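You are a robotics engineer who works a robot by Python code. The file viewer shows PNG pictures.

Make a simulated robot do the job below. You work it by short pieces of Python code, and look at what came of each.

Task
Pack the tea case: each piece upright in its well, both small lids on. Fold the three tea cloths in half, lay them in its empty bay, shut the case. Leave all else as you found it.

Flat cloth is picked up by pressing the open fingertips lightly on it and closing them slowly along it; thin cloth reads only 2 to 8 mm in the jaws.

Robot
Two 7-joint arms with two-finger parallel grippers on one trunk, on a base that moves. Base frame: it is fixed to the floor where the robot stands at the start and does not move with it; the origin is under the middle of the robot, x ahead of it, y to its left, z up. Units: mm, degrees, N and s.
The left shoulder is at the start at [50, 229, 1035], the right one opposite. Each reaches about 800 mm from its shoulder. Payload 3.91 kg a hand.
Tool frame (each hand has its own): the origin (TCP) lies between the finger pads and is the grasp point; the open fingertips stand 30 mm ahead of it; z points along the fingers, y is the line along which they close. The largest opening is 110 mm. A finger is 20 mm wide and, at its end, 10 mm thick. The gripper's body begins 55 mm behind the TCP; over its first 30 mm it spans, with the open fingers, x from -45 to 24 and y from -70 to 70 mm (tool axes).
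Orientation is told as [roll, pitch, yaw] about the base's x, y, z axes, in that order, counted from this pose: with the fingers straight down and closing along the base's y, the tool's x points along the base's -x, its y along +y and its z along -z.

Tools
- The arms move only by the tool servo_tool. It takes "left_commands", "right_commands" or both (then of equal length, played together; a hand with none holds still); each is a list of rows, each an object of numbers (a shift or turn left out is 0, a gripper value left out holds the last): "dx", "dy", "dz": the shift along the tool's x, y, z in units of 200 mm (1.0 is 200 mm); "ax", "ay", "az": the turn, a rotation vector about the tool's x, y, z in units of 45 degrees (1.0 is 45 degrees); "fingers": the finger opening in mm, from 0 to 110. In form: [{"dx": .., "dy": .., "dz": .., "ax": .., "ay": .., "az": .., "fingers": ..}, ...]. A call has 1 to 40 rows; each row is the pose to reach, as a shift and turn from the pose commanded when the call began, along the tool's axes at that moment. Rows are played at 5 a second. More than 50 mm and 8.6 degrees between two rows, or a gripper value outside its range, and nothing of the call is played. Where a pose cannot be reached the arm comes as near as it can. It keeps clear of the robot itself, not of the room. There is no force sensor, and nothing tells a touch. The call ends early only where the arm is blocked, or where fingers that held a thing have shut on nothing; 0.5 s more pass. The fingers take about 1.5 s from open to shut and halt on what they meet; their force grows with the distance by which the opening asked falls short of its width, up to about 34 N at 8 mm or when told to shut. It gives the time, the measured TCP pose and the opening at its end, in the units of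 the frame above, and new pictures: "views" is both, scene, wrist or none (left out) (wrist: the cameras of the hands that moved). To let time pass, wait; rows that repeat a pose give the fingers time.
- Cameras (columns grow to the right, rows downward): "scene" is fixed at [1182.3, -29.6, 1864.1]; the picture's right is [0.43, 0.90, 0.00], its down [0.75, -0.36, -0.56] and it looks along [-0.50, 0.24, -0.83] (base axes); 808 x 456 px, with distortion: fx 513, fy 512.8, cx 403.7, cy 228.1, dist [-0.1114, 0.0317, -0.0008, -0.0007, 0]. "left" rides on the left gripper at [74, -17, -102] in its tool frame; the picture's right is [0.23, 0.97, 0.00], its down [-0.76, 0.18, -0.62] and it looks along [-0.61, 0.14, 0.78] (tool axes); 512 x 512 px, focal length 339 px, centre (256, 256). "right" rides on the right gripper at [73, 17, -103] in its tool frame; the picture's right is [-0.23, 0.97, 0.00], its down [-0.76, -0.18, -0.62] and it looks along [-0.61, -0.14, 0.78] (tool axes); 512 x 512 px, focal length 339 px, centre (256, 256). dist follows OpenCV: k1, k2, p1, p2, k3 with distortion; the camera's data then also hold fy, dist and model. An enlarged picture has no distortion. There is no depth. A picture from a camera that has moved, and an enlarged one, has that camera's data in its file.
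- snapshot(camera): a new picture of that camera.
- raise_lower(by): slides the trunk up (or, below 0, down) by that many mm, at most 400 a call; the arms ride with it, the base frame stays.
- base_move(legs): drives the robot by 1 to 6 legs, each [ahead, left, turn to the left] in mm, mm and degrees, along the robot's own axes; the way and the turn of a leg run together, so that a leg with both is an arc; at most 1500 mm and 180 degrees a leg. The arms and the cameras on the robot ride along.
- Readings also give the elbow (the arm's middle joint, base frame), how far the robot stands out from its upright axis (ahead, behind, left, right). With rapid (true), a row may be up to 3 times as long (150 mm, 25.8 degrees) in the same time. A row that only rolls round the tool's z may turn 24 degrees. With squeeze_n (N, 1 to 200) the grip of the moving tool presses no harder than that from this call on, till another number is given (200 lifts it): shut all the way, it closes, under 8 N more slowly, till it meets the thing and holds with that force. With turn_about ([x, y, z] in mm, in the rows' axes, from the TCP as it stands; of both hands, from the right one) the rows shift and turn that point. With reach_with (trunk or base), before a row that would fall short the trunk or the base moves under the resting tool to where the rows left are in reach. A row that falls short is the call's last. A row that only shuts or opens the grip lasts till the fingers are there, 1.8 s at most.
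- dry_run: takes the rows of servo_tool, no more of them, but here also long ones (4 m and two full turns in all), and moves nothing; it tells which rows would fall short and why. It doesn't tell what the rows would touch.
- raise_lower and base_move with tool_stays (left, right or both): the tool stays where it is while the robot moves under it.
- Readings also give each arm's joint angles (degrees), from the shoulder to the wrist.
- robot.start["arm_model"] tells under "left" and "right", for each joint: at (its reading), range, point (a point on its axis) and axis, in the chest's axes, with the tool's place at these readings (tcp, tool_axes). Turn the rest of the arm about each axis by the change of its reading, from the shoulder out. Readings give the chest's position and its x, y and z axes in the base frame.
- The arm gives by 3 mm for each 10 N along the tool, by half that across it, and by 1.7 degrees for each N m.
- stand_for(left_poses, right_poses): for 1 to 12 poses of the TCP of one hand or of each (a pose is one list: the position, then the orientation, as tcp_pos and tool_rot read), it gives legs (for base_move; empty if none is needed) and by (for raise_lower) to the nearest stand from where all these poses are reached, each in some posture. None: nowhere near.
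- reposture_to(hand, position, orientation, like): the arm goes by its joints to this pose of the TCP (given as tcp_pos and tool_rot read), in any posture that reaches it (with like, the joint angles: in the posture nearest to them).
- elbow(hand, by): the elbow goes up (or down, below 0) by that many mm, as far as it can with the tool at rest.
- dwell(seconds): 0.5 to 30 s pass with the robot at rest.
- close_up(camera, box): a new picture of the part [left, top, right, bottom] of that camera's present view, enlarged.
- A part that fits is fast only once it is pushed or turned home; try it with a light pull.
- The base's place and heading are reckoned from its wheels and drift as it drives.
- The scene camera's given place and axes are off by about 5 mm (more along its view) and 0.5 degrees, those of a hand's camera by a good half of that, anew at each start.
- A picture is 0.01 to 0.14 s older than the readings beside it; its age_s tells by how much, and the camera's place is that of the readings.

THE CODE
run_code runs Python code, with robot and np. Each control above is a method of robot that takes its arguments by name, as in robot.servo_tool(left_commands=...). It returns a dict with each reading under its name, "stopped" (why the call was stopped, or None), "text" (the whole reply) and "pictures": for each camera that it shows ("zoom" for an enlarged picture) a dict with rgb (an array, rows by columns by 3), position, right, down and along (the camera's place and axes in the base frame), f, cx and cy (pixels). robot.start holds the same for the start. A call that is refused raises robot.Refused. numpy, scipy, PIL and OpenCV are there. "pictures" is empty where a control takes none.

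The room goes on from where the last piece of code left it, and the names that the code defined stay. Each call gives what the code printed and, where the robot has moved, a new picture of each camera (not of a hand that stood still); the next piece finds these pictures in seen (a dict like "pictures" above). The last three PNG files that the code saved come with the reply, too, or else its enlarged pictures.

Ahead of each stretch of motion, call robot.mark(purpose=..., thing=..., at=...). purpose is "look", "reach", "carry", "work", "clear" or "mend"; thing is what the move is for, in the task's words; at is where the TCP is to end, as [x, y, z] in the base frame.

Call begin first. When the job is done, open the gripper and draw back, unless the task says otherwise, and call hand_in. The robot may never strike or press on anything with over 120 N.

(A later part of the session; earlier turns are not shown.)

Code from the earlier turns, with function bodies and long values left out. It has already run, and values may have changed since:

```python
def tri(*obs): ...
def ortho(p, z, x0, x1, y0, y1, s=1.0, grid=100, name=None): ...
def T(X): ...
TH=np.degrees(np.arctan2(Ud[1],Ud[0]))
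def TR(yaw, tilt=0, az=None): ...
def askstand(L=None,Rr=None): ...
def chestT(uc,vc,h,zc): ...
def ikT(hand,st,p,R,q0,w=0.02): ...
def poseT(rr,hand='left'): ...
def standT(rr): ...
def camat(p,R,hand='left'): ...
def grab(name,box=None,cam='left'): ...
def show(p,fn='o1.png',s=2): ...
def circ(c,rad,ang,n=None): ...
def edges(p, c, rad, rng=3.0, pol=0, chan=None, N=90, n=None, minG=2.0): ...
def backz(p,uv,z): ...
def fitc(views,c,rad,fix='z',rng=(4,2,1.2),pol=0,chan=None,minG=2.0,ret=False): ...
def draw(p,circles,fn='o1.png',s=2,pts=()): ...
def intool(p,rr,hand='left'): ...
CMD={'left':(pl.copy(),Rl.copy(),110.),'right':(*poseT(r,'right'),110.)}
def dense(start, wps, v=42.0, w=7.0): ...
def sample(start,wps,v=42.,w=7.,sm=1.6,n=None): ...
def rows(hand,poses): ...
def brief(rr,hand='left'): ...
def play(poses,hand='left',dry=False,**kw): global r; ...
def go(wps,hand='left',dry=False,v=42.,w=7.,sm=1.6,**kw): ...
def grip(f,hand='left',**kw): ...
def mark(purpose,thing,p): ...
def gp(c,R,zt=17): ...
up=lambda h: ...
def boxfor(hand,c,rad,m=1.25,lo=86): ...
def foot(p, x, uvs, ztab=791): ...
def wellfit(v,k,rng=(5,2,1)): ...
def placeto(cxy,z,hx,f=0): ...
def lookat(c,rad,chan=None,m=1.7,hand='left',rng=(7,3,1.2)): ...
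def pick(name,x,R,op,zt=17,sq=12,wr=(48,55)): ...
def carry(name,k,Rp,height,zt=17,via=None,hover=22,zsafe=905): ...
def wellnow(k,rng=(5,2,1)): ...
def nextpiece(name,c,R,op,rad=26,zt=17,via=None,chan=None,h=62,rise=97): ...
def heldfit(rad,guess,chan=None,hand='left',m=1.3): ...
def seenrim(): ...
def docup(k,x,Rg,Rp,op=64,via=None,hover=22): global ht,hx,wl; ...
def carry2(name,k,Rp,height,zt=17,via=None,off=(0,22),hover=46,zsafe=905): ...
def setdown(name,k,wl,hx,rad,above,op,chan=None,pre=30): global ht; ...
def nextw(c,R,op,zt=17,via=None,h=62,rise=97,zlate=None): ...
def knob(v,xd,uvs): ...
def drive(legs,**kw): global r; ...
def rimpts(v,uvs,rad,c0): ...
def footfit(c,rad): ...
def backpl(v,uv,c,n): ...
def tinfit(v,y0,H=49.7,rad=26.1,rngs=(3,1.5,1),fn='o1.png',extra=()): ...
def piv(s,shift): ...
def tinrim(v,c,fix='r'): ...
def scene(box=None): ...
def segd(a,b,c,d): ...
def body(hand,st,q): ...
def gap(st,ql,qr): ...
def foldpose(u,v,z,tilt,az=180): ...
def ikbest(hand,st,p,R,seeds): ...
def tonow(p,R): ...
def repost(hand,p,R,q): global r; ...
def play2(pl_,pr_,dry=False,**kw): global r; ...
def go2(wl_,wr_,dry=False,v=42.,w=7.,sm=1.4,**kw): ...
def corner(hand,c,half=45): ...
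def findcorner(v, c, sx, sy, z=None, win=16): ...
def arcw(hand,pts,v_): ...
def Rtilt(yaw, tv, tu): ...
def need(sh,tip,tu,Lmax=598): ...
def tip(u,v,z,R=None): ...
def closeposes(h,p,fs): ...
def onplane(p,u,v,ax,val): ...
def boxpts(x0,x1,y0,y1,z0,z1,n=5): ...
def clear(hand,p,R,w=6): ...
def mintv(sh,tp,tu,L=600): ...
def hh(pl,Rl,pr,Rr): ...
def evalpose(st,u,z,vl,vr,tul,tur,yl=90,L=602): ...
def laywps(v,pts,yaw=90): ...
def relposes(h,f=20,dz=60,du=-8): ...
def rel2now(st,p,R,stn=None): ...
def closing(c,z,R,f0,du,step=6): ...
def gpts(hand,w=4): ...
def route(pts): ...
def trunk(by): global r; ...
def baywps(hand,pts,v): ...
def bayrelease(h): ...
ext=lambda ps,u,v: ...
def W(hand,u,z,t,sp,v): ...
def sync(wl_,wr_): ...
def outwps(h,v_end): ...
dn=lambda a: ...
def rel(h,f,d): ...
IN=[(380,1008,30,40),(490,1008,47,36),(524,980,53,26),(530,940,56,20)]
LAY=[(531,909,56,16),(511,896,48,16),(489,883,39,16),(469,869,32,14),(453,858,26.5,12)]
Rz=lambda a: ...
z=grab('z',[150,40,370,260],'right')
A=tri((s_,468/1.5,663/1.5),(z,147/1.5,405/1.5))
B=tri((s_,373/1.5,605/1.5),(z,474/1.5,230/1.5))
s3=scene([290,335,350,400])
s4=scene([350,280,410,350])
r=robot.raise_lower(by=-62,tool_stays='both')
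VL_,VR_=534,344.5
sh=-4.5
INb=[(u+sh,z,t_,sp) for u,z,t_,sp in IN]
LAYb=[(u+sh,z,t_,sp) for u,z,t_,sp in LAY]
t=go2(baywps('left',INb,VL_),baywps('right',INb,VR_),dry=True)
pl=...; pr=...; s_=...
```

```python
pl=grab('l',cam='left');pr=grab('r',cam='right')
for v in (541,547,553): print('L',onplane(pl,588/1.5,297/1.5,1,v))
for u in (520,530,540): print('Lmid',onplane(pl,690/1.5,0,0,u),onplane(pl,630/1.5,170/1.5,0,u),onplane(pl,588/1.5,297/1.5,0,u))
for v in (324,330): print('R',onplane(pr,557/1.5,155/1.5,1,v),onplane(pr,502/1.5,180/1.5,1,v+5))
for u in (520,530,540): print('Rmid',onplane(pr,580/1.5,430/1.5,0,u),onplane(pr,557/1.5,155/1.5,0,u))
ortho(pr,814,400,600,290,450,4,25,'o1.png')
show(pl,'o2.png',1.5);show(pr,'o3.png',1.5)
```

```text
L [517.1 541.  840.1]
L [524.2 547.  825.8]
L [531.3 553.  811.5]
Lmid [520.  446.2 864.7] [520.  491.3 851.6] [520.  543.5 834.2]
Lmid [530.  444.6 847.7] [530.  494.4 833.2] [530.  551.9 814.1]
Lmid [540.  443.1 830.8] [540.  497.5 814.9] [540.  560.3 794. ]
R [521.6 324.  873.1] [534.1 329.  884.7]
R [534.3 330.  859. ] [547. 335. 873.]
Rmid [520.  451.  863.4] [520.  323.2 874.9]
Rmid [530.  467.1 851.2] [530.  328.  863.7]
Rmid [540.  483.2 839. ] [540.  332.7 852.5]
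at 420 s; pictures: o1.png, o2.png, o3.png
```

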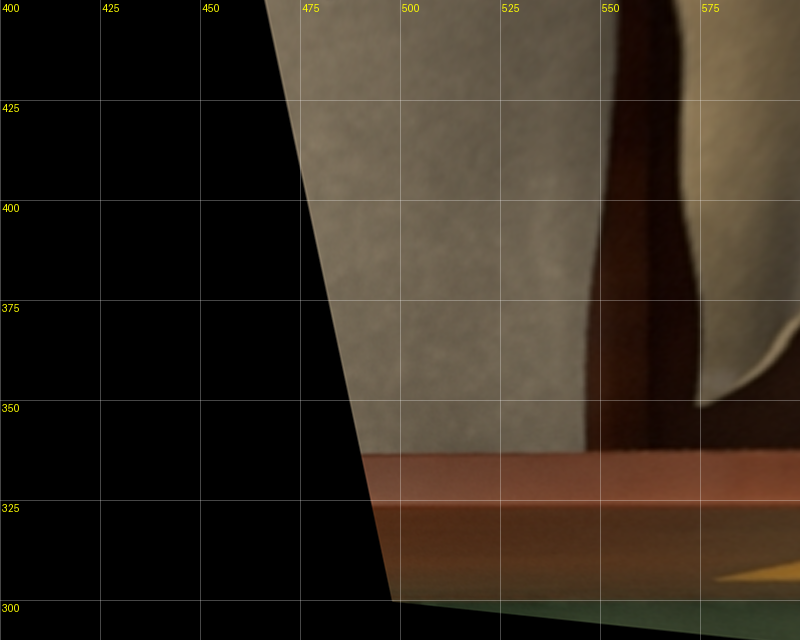

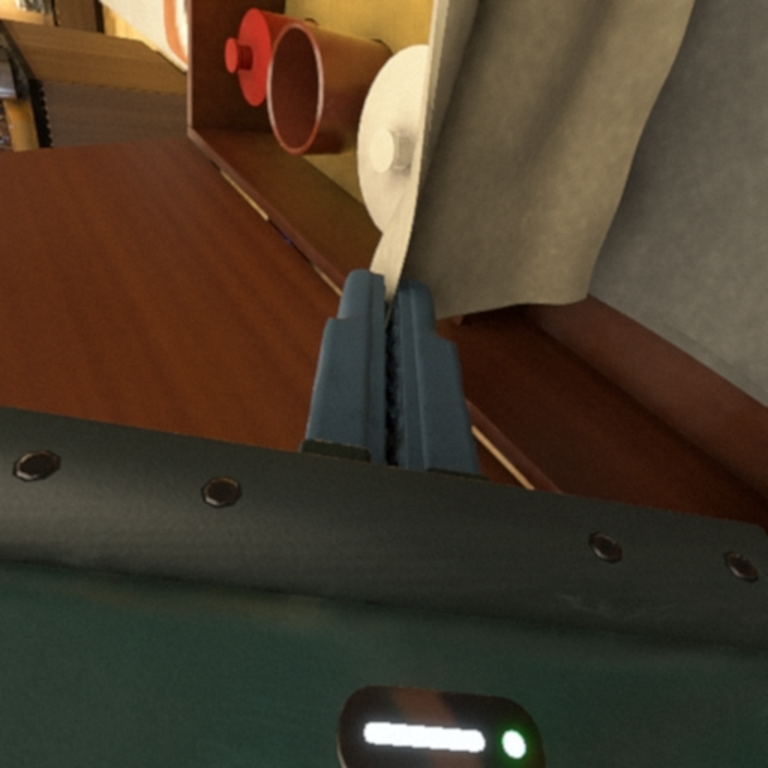

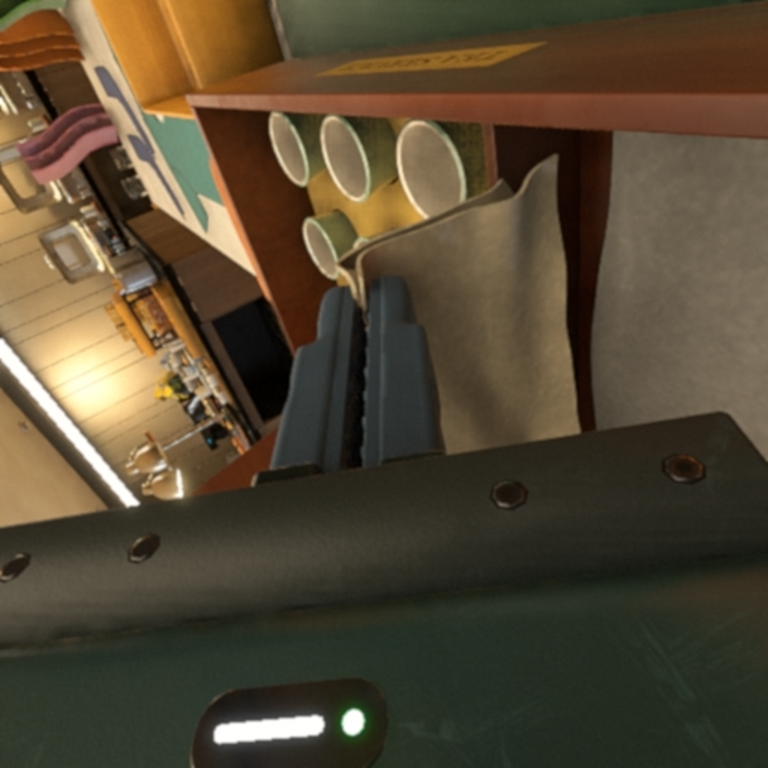

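```python
LL=[(526.5,918,56,14),(507,901,48,16),(485,885,39,16),(464.5,870,32,14),(448.5,858,26.5,12)]
LR=[(526.5,906,56,14),(507,893,48,16),(485,881,39,16),(464.5,868,32,14),(448.5,858,26.5,12)]
L,Rr=sync(baywps('left',LL,VL_),baywps('right',LR,VR_))
mark('mend','beige tea cloth',L[-1][0])
t=go2(L,Rr,dry=True)
if 'every row' in t:
    go2(L,Rr)
    s_=scene([330,300,520,456]);show(s_,'o3.png',1.5)
    pl=grab('l',cam='left');pr=grab('r',cam='right')
    show(pl,'o1.png',1.5);show(pr,'o2.png',1.5)
```

```text
10 every row is in reach
t=422.2 left tcp [432.7 534.2 886.9] err [ 0.6  0.2 -0.9] 0.6 w 2.4 q [ 83.  -4. -74.  21.  61. -64. 116.] elb [  64.  636. 1067.] chest z 1099.8 
t=422.2 right tcp [436.3 343.  886.7] err [ 1.2 -1.5  1.9] 0.2 w 2.8 q [ 83.  -2. -73.  20.  61. -65. -66.] elb [  66.  248. 1067.] chest z 1099.8
at 422 s; pictures: scene, right, left, o3.png, o1.png, o2.png
```

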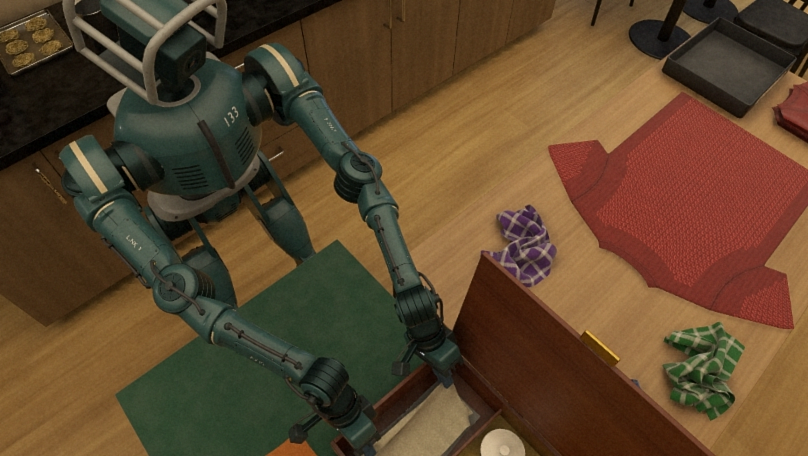

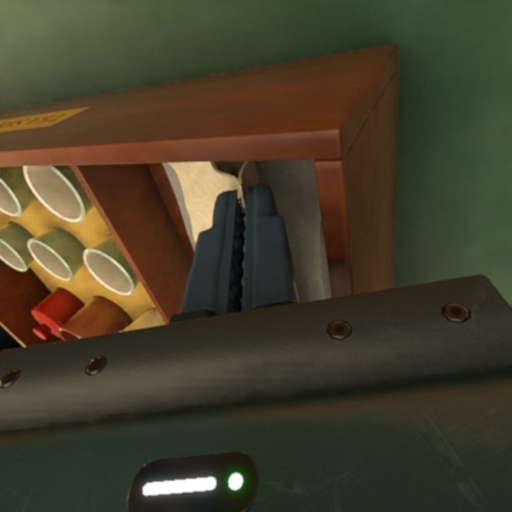

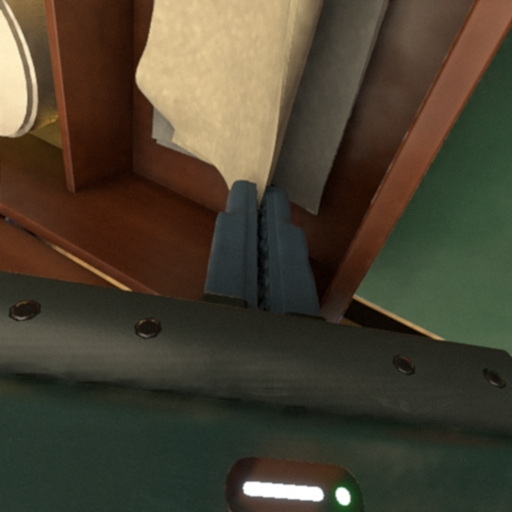

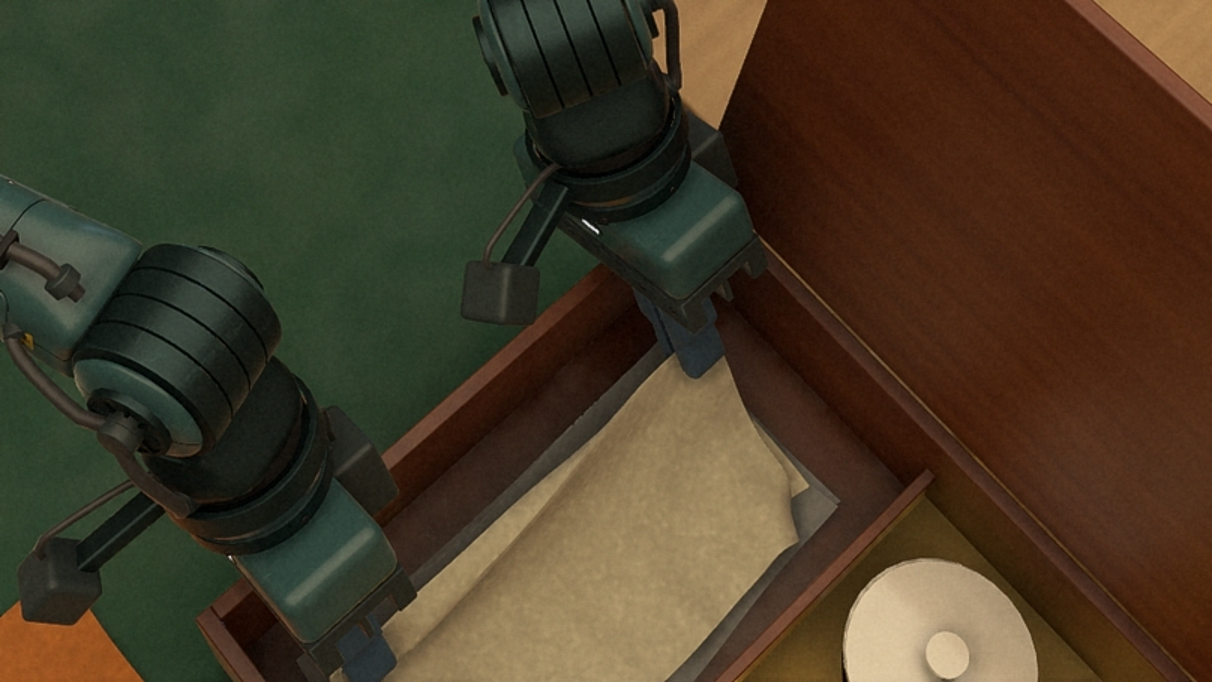

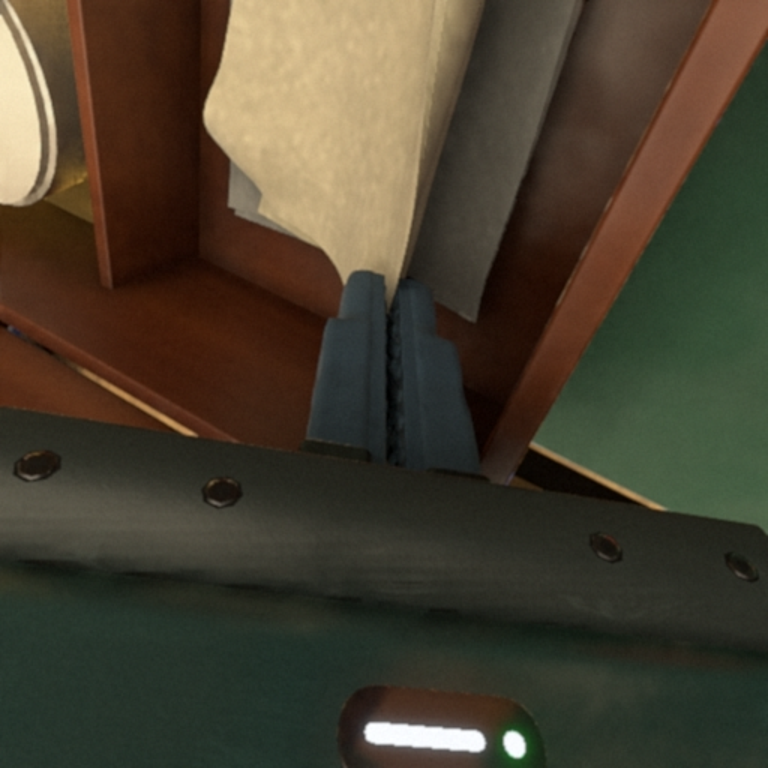

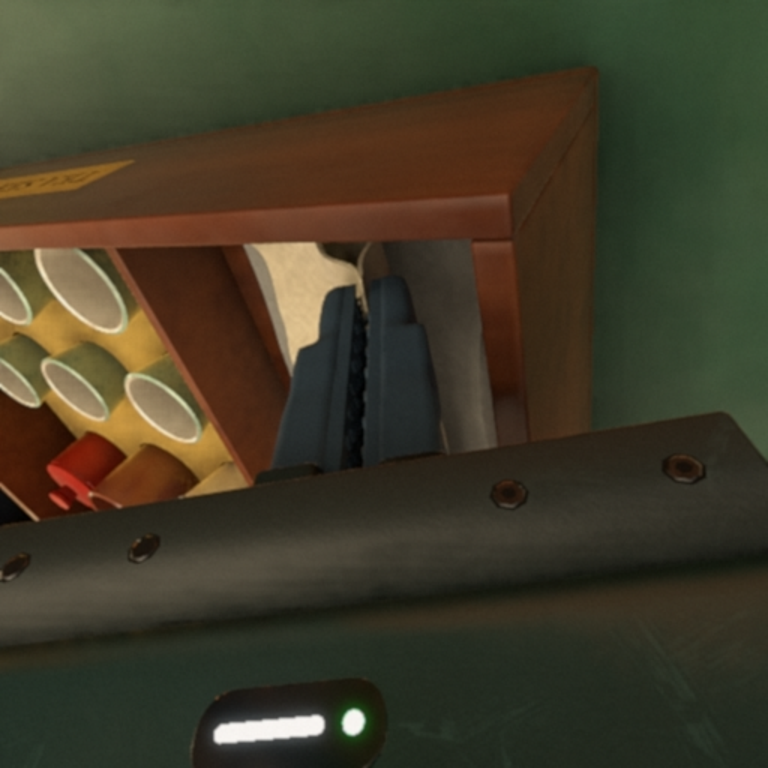

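```python
s_=scene([425,365,485,440]);show(s_,'o1.png',2)
show(grab('z',[110,30,270,190],'left'),'o2.png',2)
```

```text
at 422 s; pictures: o1.png, o2.png
```

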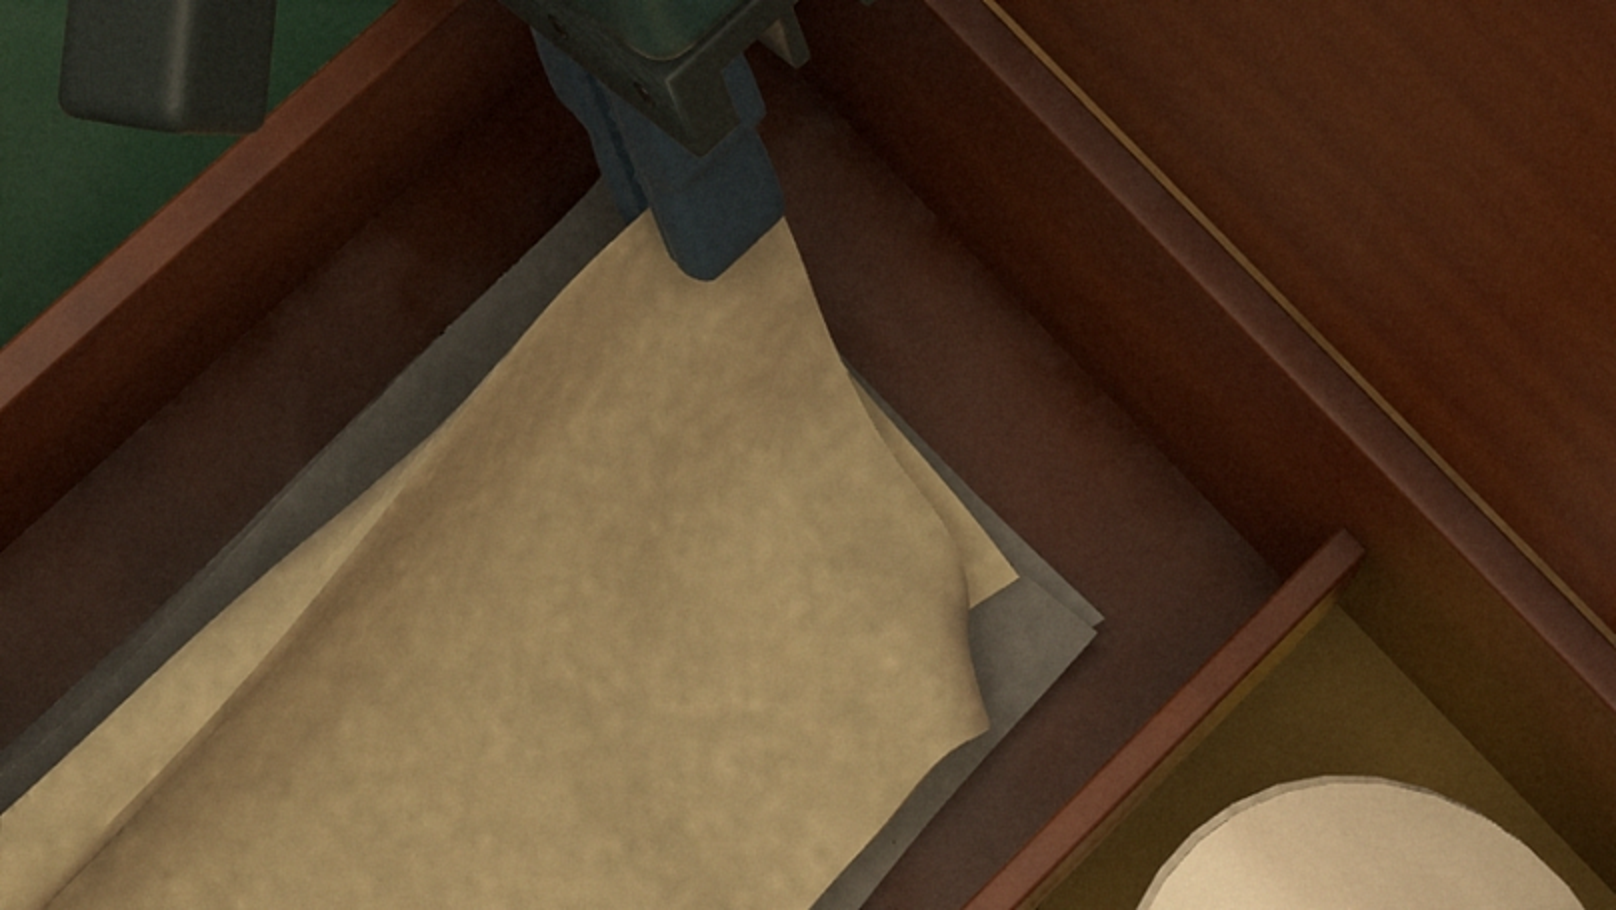

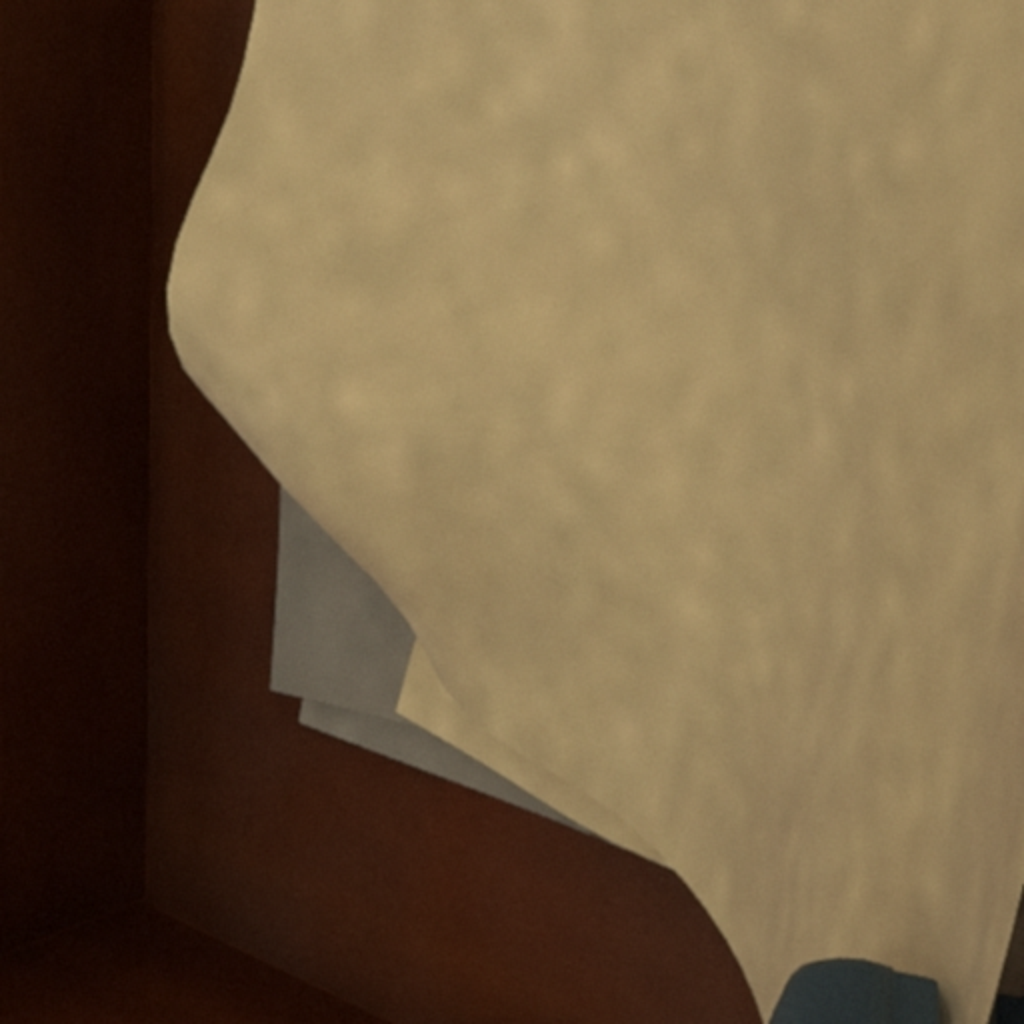

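```python
zl=grab('z',[110,30,270,190],'left')
print('lower corner',tri((s_,1018/2,577/2),(zl,397/2,711/2)))
print('grey top corner',tri((s_,1098/2,630/2),(zl,272/2,690/2)))
print('curl end',tri((s_,988/2,725/2),(zl,180/2,360/2)))
print('edge',tri((s_,930/2,765/2),(zl,215/2,160/2)))
print('curl start',tri((s_,945/2,530/2),(zl,455/2,700/2)))
ortho(s_,820,440,580,470,600,7,10,'o1.png');ortho(zl,820,440,580,470,600,7,10,'o2.png')
```

```text
lower corner (array([523.2, 546.9, 818.1]), [2.7, 2.7])
grey top corner (array([538.2, 550.7, 817.8]), [2.9, 2.9])
curl end (array([537.8, 520.5, 832.3]), [4.5, 4.5])
edge (array([535.6, 506.8, 831.9]), [6.5, 6.5])
curl start (array([510.6, 540. , 826.9]), [3.4, 3.4])
at 422 s; pictures: o1.png, o2.png
```

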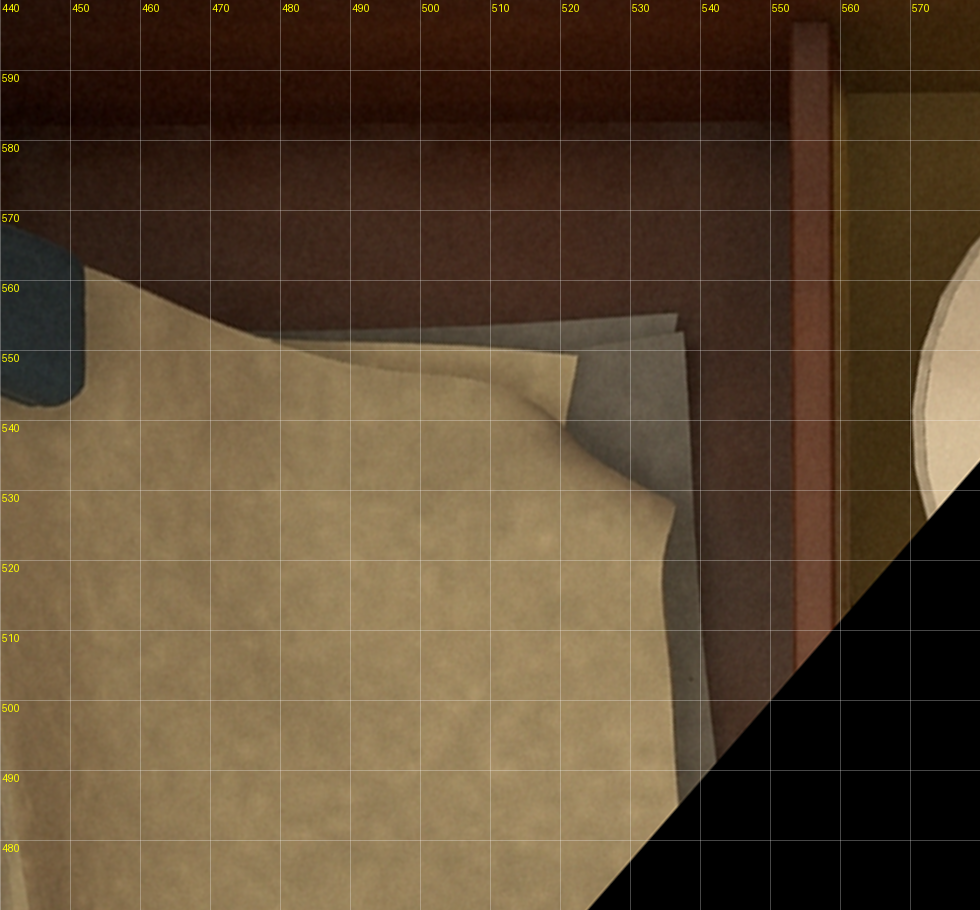

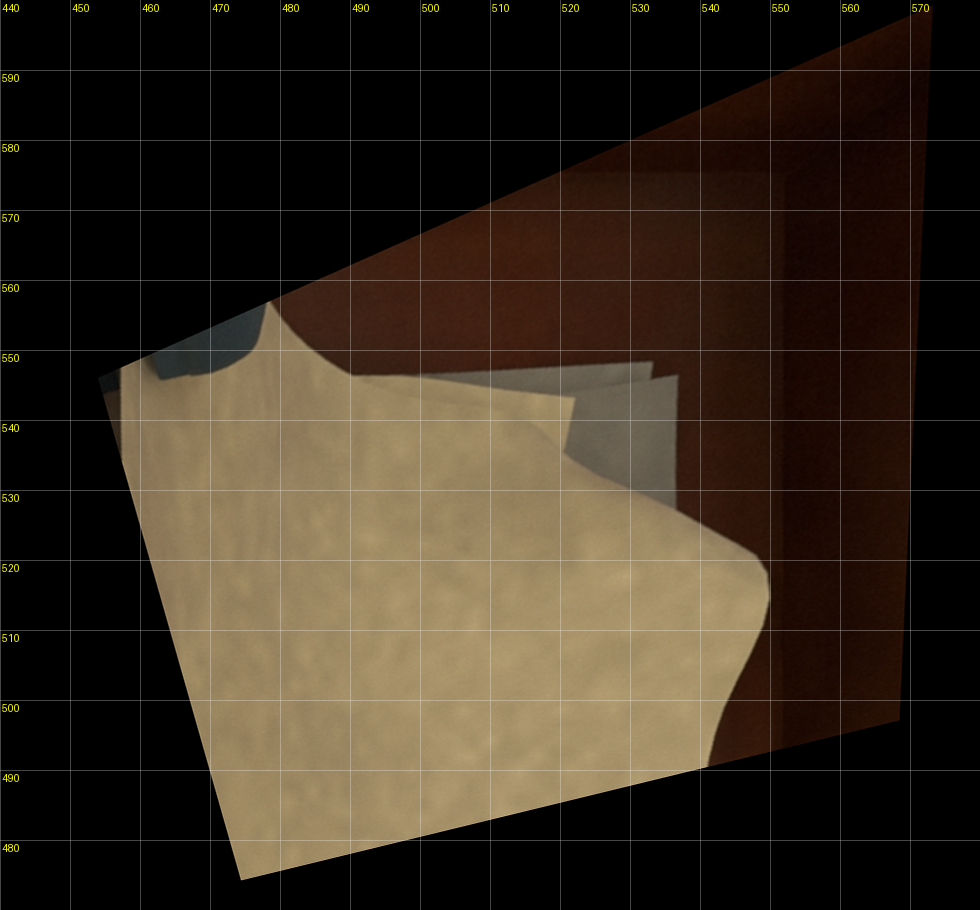

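```python
mark('clear','beige tea cloth',tip(178,540,930))
def relrows(h):
    p,R,_=CMD[h];return [(p+np.array([1.2,0,.6]),R,13),(p+np.array([2.5,0,1.2]),R,13)]
l0=relrows('left');r0=relrows('right')
wl=outwps('left',540);wr=outwps('right',352)
n=max(len(sample(l0[-1],wl,42,7,1.4)),len(sample(r0[-1],wr,42,7,1.4)))
PL=l0+sample(l0[-1],wl,42,7,1.4,n);PR=r0+sample(r0[-1],wr,42,7,1.4,n)
print([clear('left',p[0]-np.array([sh,-2,0]),p[1],p[2]) for p in PL]);print([clear('right',p[0]-np.array([sh,-2,0]),p[1],p[2]) for p in PR])
t=play2(PL,PR,dry=True)
if 'every row' in t:
    play2(PL,PR)
    s_=scene([335,345,515,456]);show(s_,'o1.png',2)
    ortho(s_,820,390,590,290,600,3.5,25,'o2.png')
    show(grab('r',cam='right'),'o3.png',2)
```

```text
[(4, 'left'), (5, 'left'), (5, 'left'), (15, 'left'), (18, 'left'), (30, 'left'), (35, 'lid'), (38, 'lid'), (55, 'lid'), (83, 'lid'), (116, 'lid'), (146, 'lid'), (158, 'lid')]
[(3, 'left'), (5, 'left'), (7, 'left'), (14, 'left'), (18, 'left'), (28, 'left'), (49, 'left'), (63, 'left'), (81, 'left'), (109, 'left'), (144, 'left'), (177, 'left'), (190, 'left')]
13 every row is in reach
t=425.2 left tcp [178.1 539.7 959.1] err [ 0.1 -0.3 -0.9] 0.2 w 53.1 q [  86.   27.  -76.   94.   87. -103.  156.] elb [  41.  800. 1085.] chest z 1098.4 
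t=425.2 right tcp [178.3 349.8 961.5] err [ 0.3 -2.2  1.5] 0.4 w 53.6 q [  89.   28.  -79.   95.   90. -101.  -24.] elb [  42.   88. 1097.] chest z 1098.4
at 425 s; pictures: scene, right, left, o1.png, o2.png, o3.png
```

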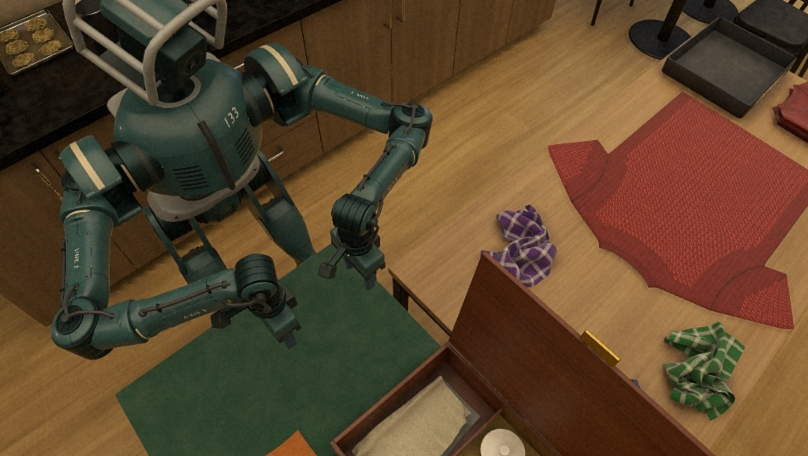

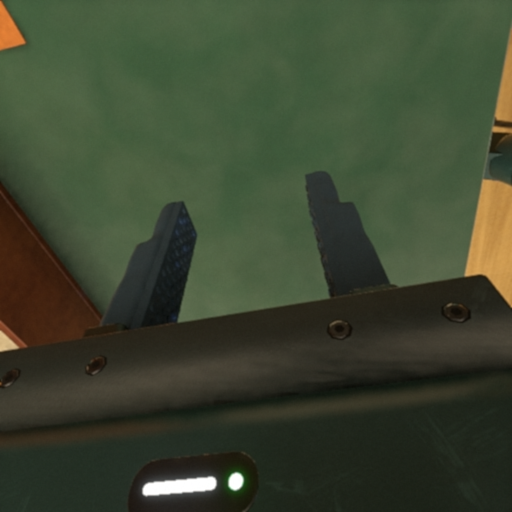

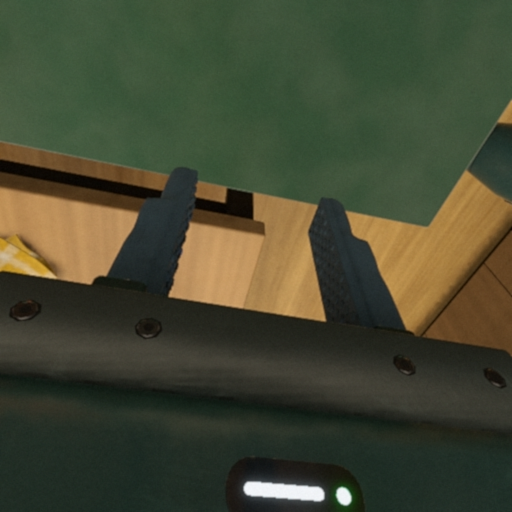

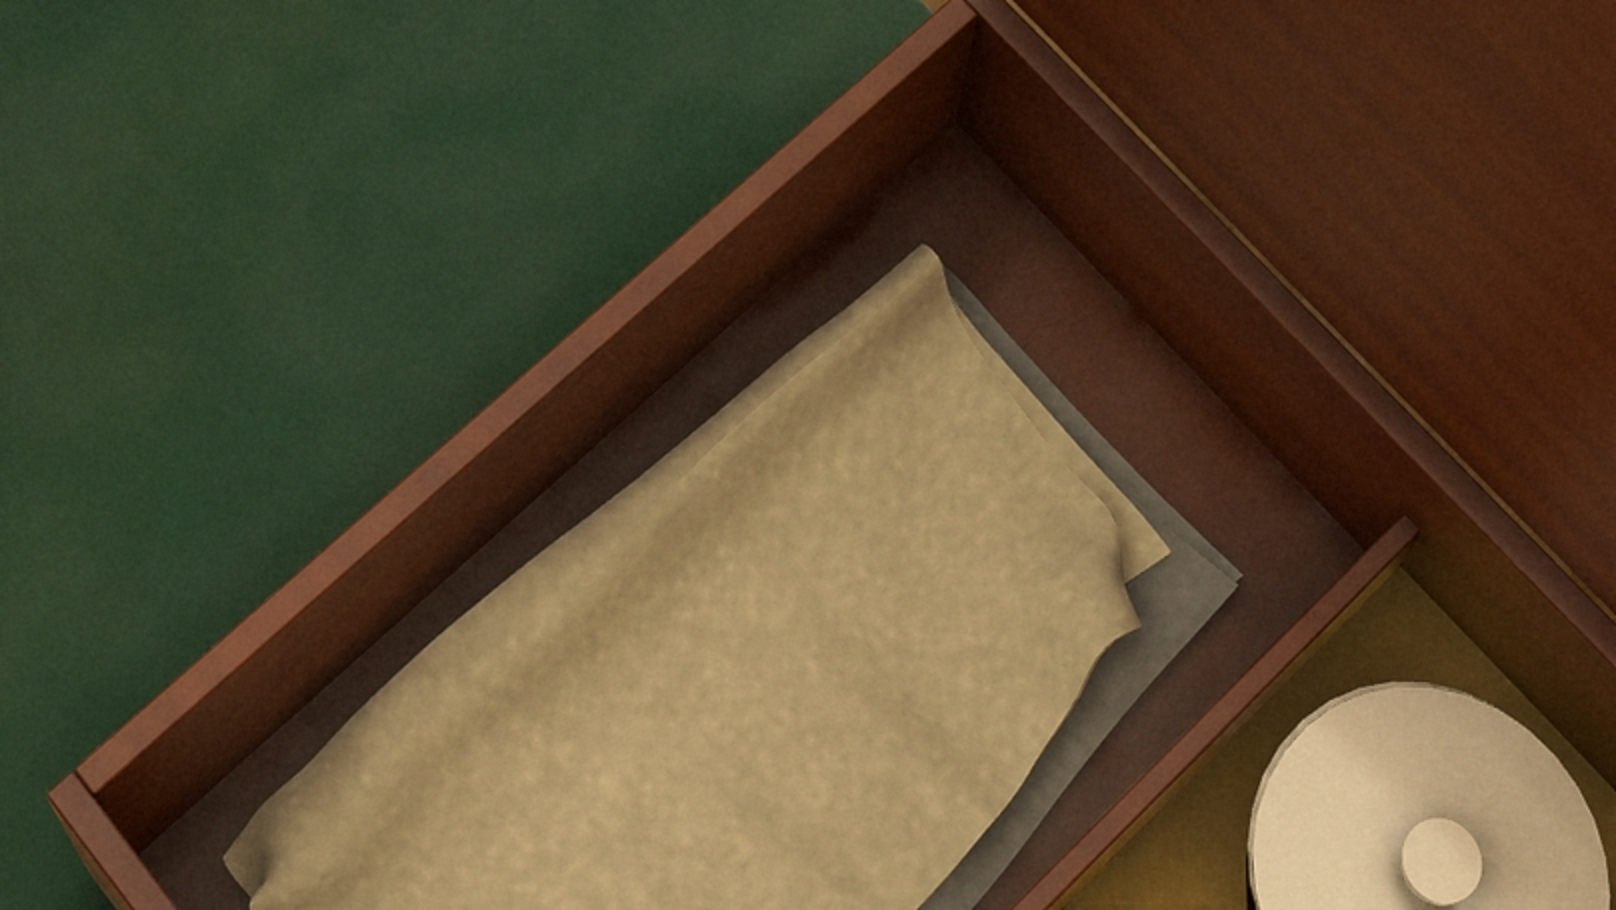

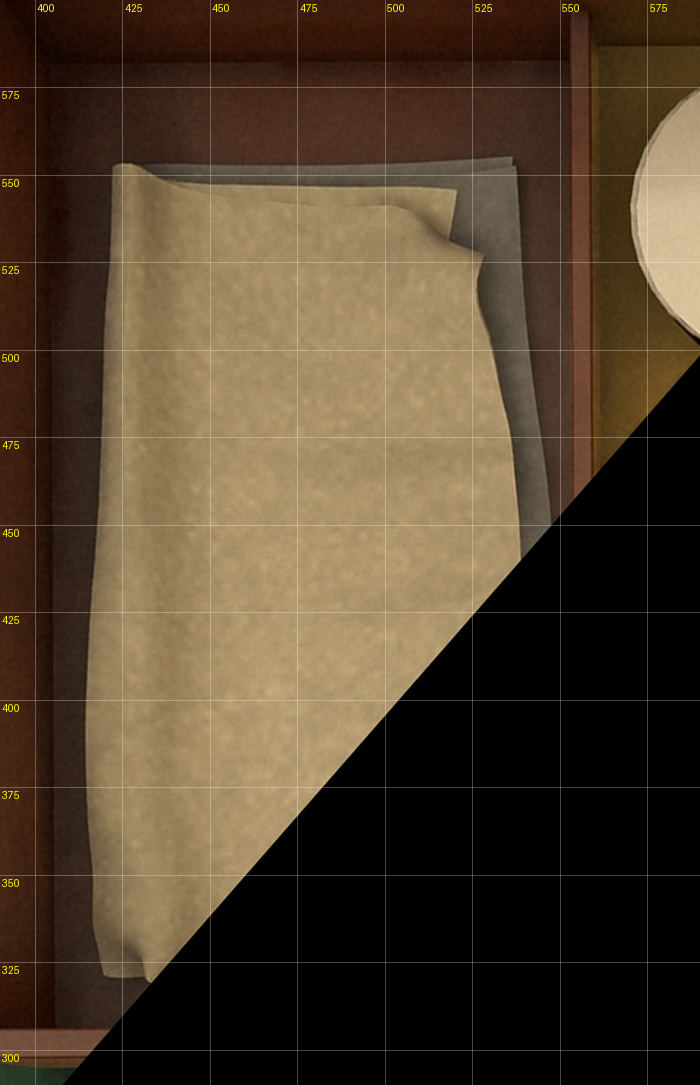

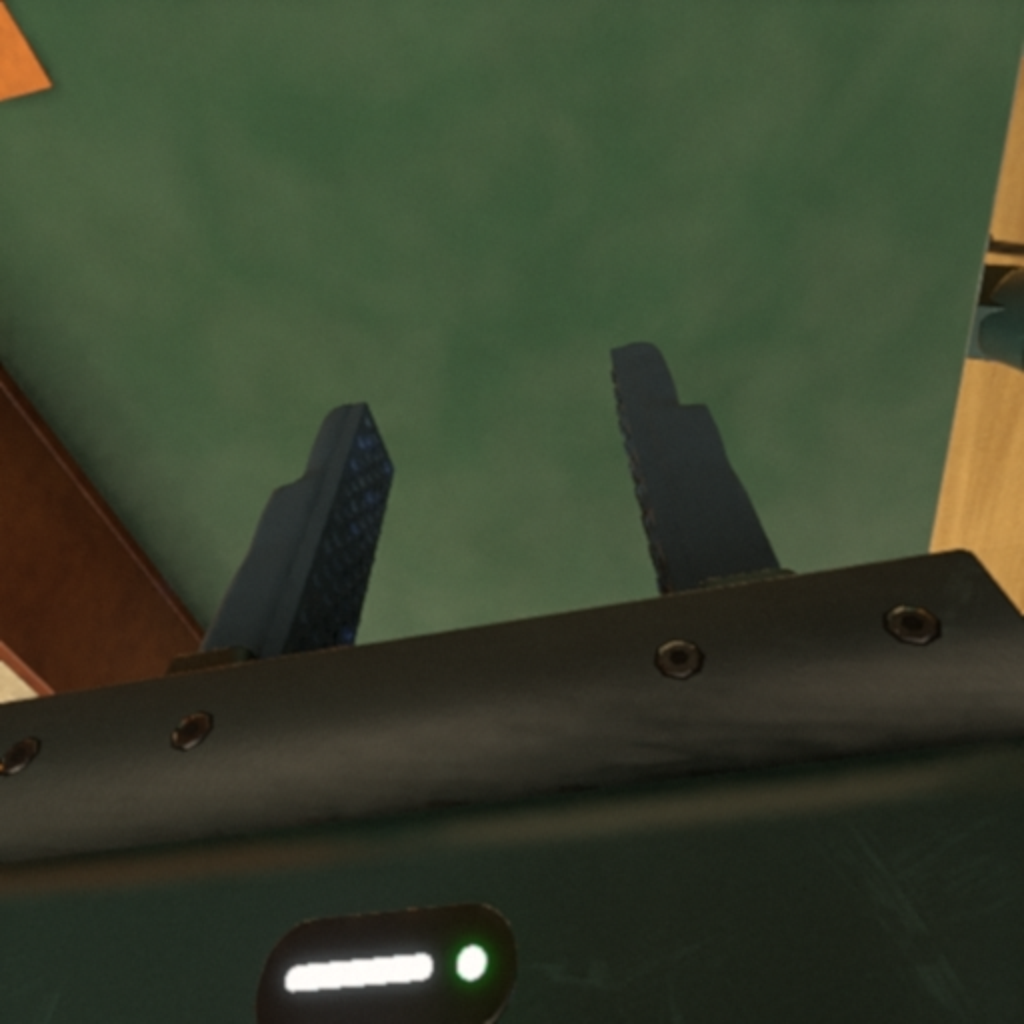

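```python
for h in('left','right'): print(h,poseT(r,h)[0]-CMD[h][0])
mark('reach','orange tea cloth',tip(420,138,990))
trunk(60)
L_=route([(-335,0,2),(0,-335,88),(420,-330,90)]);print(L_)
drive(L_);print(r['text'][:600])
pl=grab('l',cam='left');pr=grab('r',cam='right')
ortho(pl,807,200,640,-30,330,2.3,25,'o1.png');ortho(pr,804.5,200,640,-30,330,2.3,25,'o2.png')
```

```text
left [ 0.1 -0.3 -0.9]
right [ 0.3 -2.2  1.5]
t=426.5 left tcp [ 178.8  539.7 1018.4] err [ 0.1 -0.3 -0.9] 0.2 w 53.1 q [  86.   27.  -76.   94.   87. -103.  156.] elb [  41.  799. 1143.] chest z 1157.3 
t=426.5 right tcp [ 178.8  349.8 1020.7] err [ 0.3 -2.2  1.5] 0.3 w 53.6 q [  89.   28.  -79.   94.   90. -100.  -24.] elb [  42.   88. 1156.] chest z 1157.3 
[[-51.46965329517662, -445.8235459763903, 1.7740153138851582], [-1.206361104477106e-13, -521.341500637971, 86.0], [12.329875152366558, -419.8700862325485, 2.0]]
base [ 431.5 -319.6] 90.9 None
t=439.5 left tcp [ 333.6  147.5 1019. ] err [ 0.3  0.1 -0.9] 0.2 w 53.1 q [  86.   27.  -76.   94.   87. -103.  156.] elb [  76.    7. 1144.] chest z 1157.2 
clock: 439.5
left_tcp_pos: [932.3, -207.5, 1019.0]
left_tool_rot: [0.0, -0.1, -162.4]
left_gripper_width: 53.1
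left_joint angles: [86.3, 27.0, -75.7, 93.9, 87.4, -102.8, 155.7]
left_elbow: [727.9, -418.0, 1143.8]
right_tcp_pos: [1113.5, -149.3, 1021.5]
right_tool_rot: [-0.2, 0.2, -162.0]
right_gripper_width: 53.6
right_joint angles: [89.1, 28.3, -79.1, 94.5, 89.8, -100.6, -23.8]
right_elbow: [1404.9, -199.0, 1156.1]
trunk travel left (down, up): [-377.0, 126.0]
robot x, y, heading: [1163.7, -624.9, 108.1]
stands out: [530.0, 300.0, 420.0, 420.0]
chest position: [1166.6, -626.8, 1157.2]
chest a
at 439 s; pictures: scene, right, left, o1.png, o2.png
```

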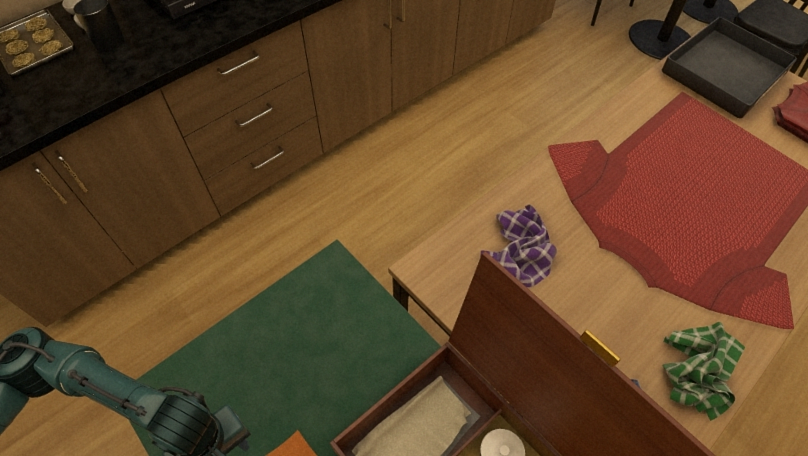

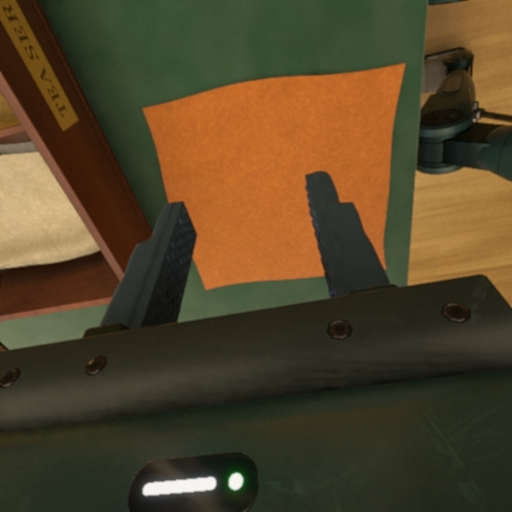

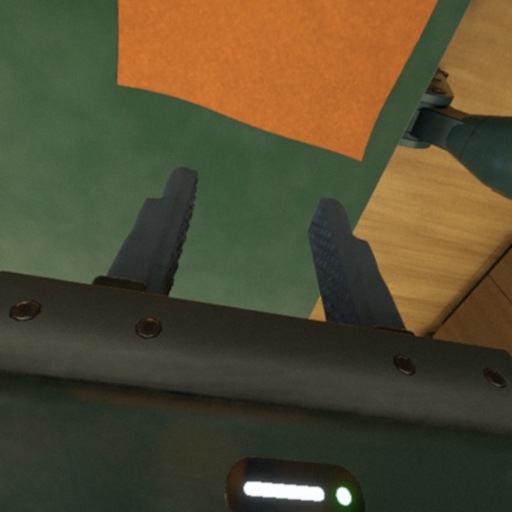

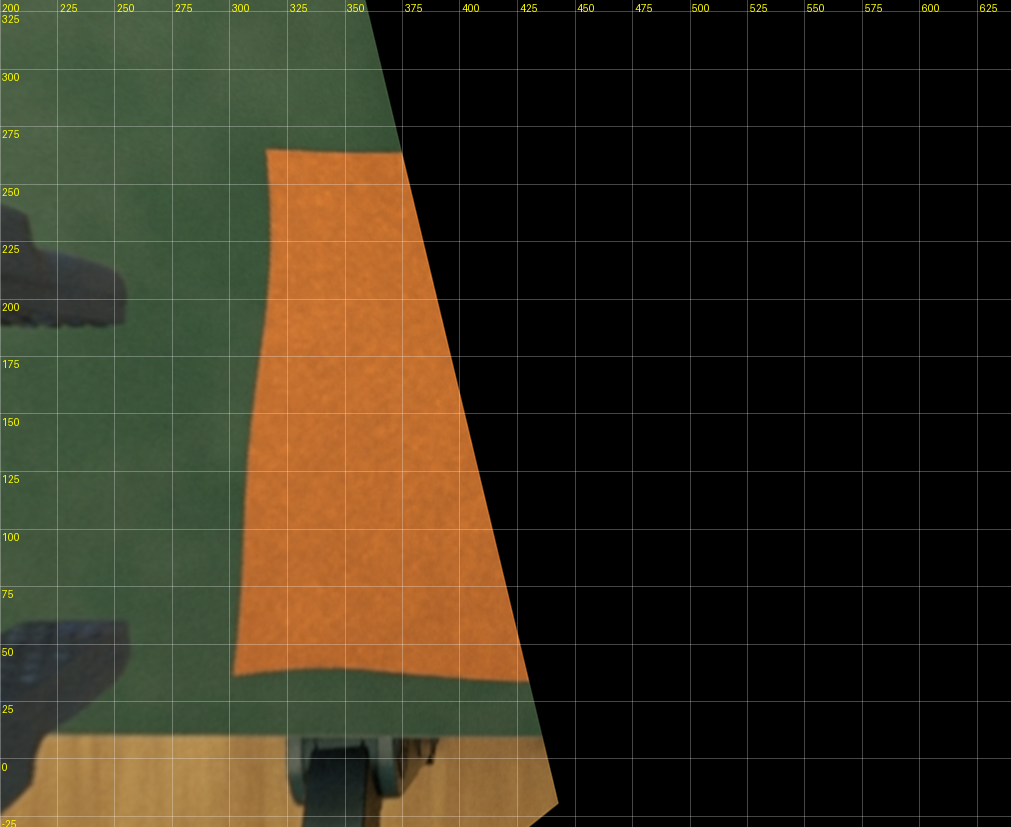

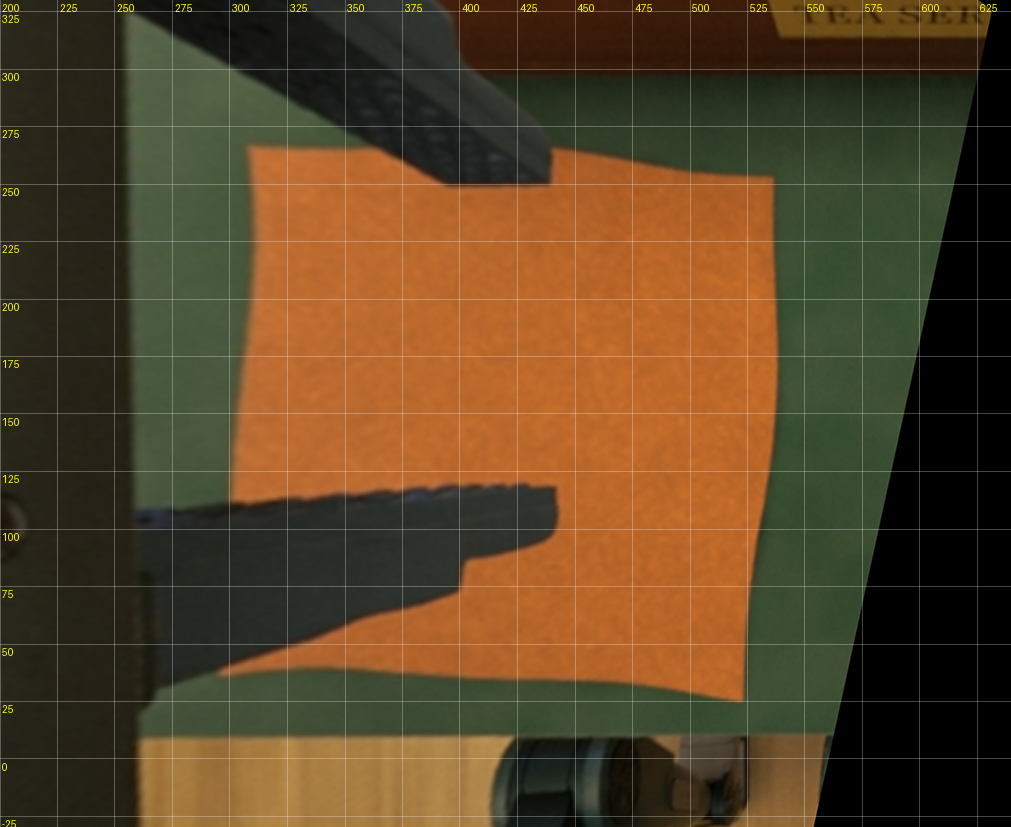

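```python
Ro=TR(176.8)
cL=np.array([327.,151.5]);cR=np.array([520.,137.5])
mark('reach','orange tea cloth',tip(*cL,806,Ro))
wl=[(tip(*cL,880,Ro),Ro,54,42),(tip(*cL,826,Ro),Ro,54,25)];wr=[(tip(*cR,876,Ro),Ro,54,42),(tip(*cR,822,Ro),Ro,54,25)]
t=go2(wl,wr,dry=True)
if 'every row' in t:
    go2(wl,wr)
    pl=grab('l',cam='left');pr=grab('r',cam='right')
    ortho(pl,807,260,440,10,290,3.5,25,'o1.png');ortho(pr,804.5,420,600,10,290,3.5,25,'o2.png')
```

```text
7 every row is in reach
t=441.3 left tcp [327.4 151.7 854.9] err [ 0.4  0.2 -1.1] 0.2 w 53.1 q [ 71.  28. -85.  90.  74. -87. 148.] elb [  75.   -9. 1068.] chest z 1157.5 
t=441.3 right tcp [523.1 138.4 853.4] err [3.1 0.9 1.4] 0.3 w 53.6 q [ 73.  29. -89.  94.  75. -84. -20.] elb [ 789.    3. 1077.] chest z 1157.5
at 441 s; pictures: scene, right, left, o1.png, o2.png
```

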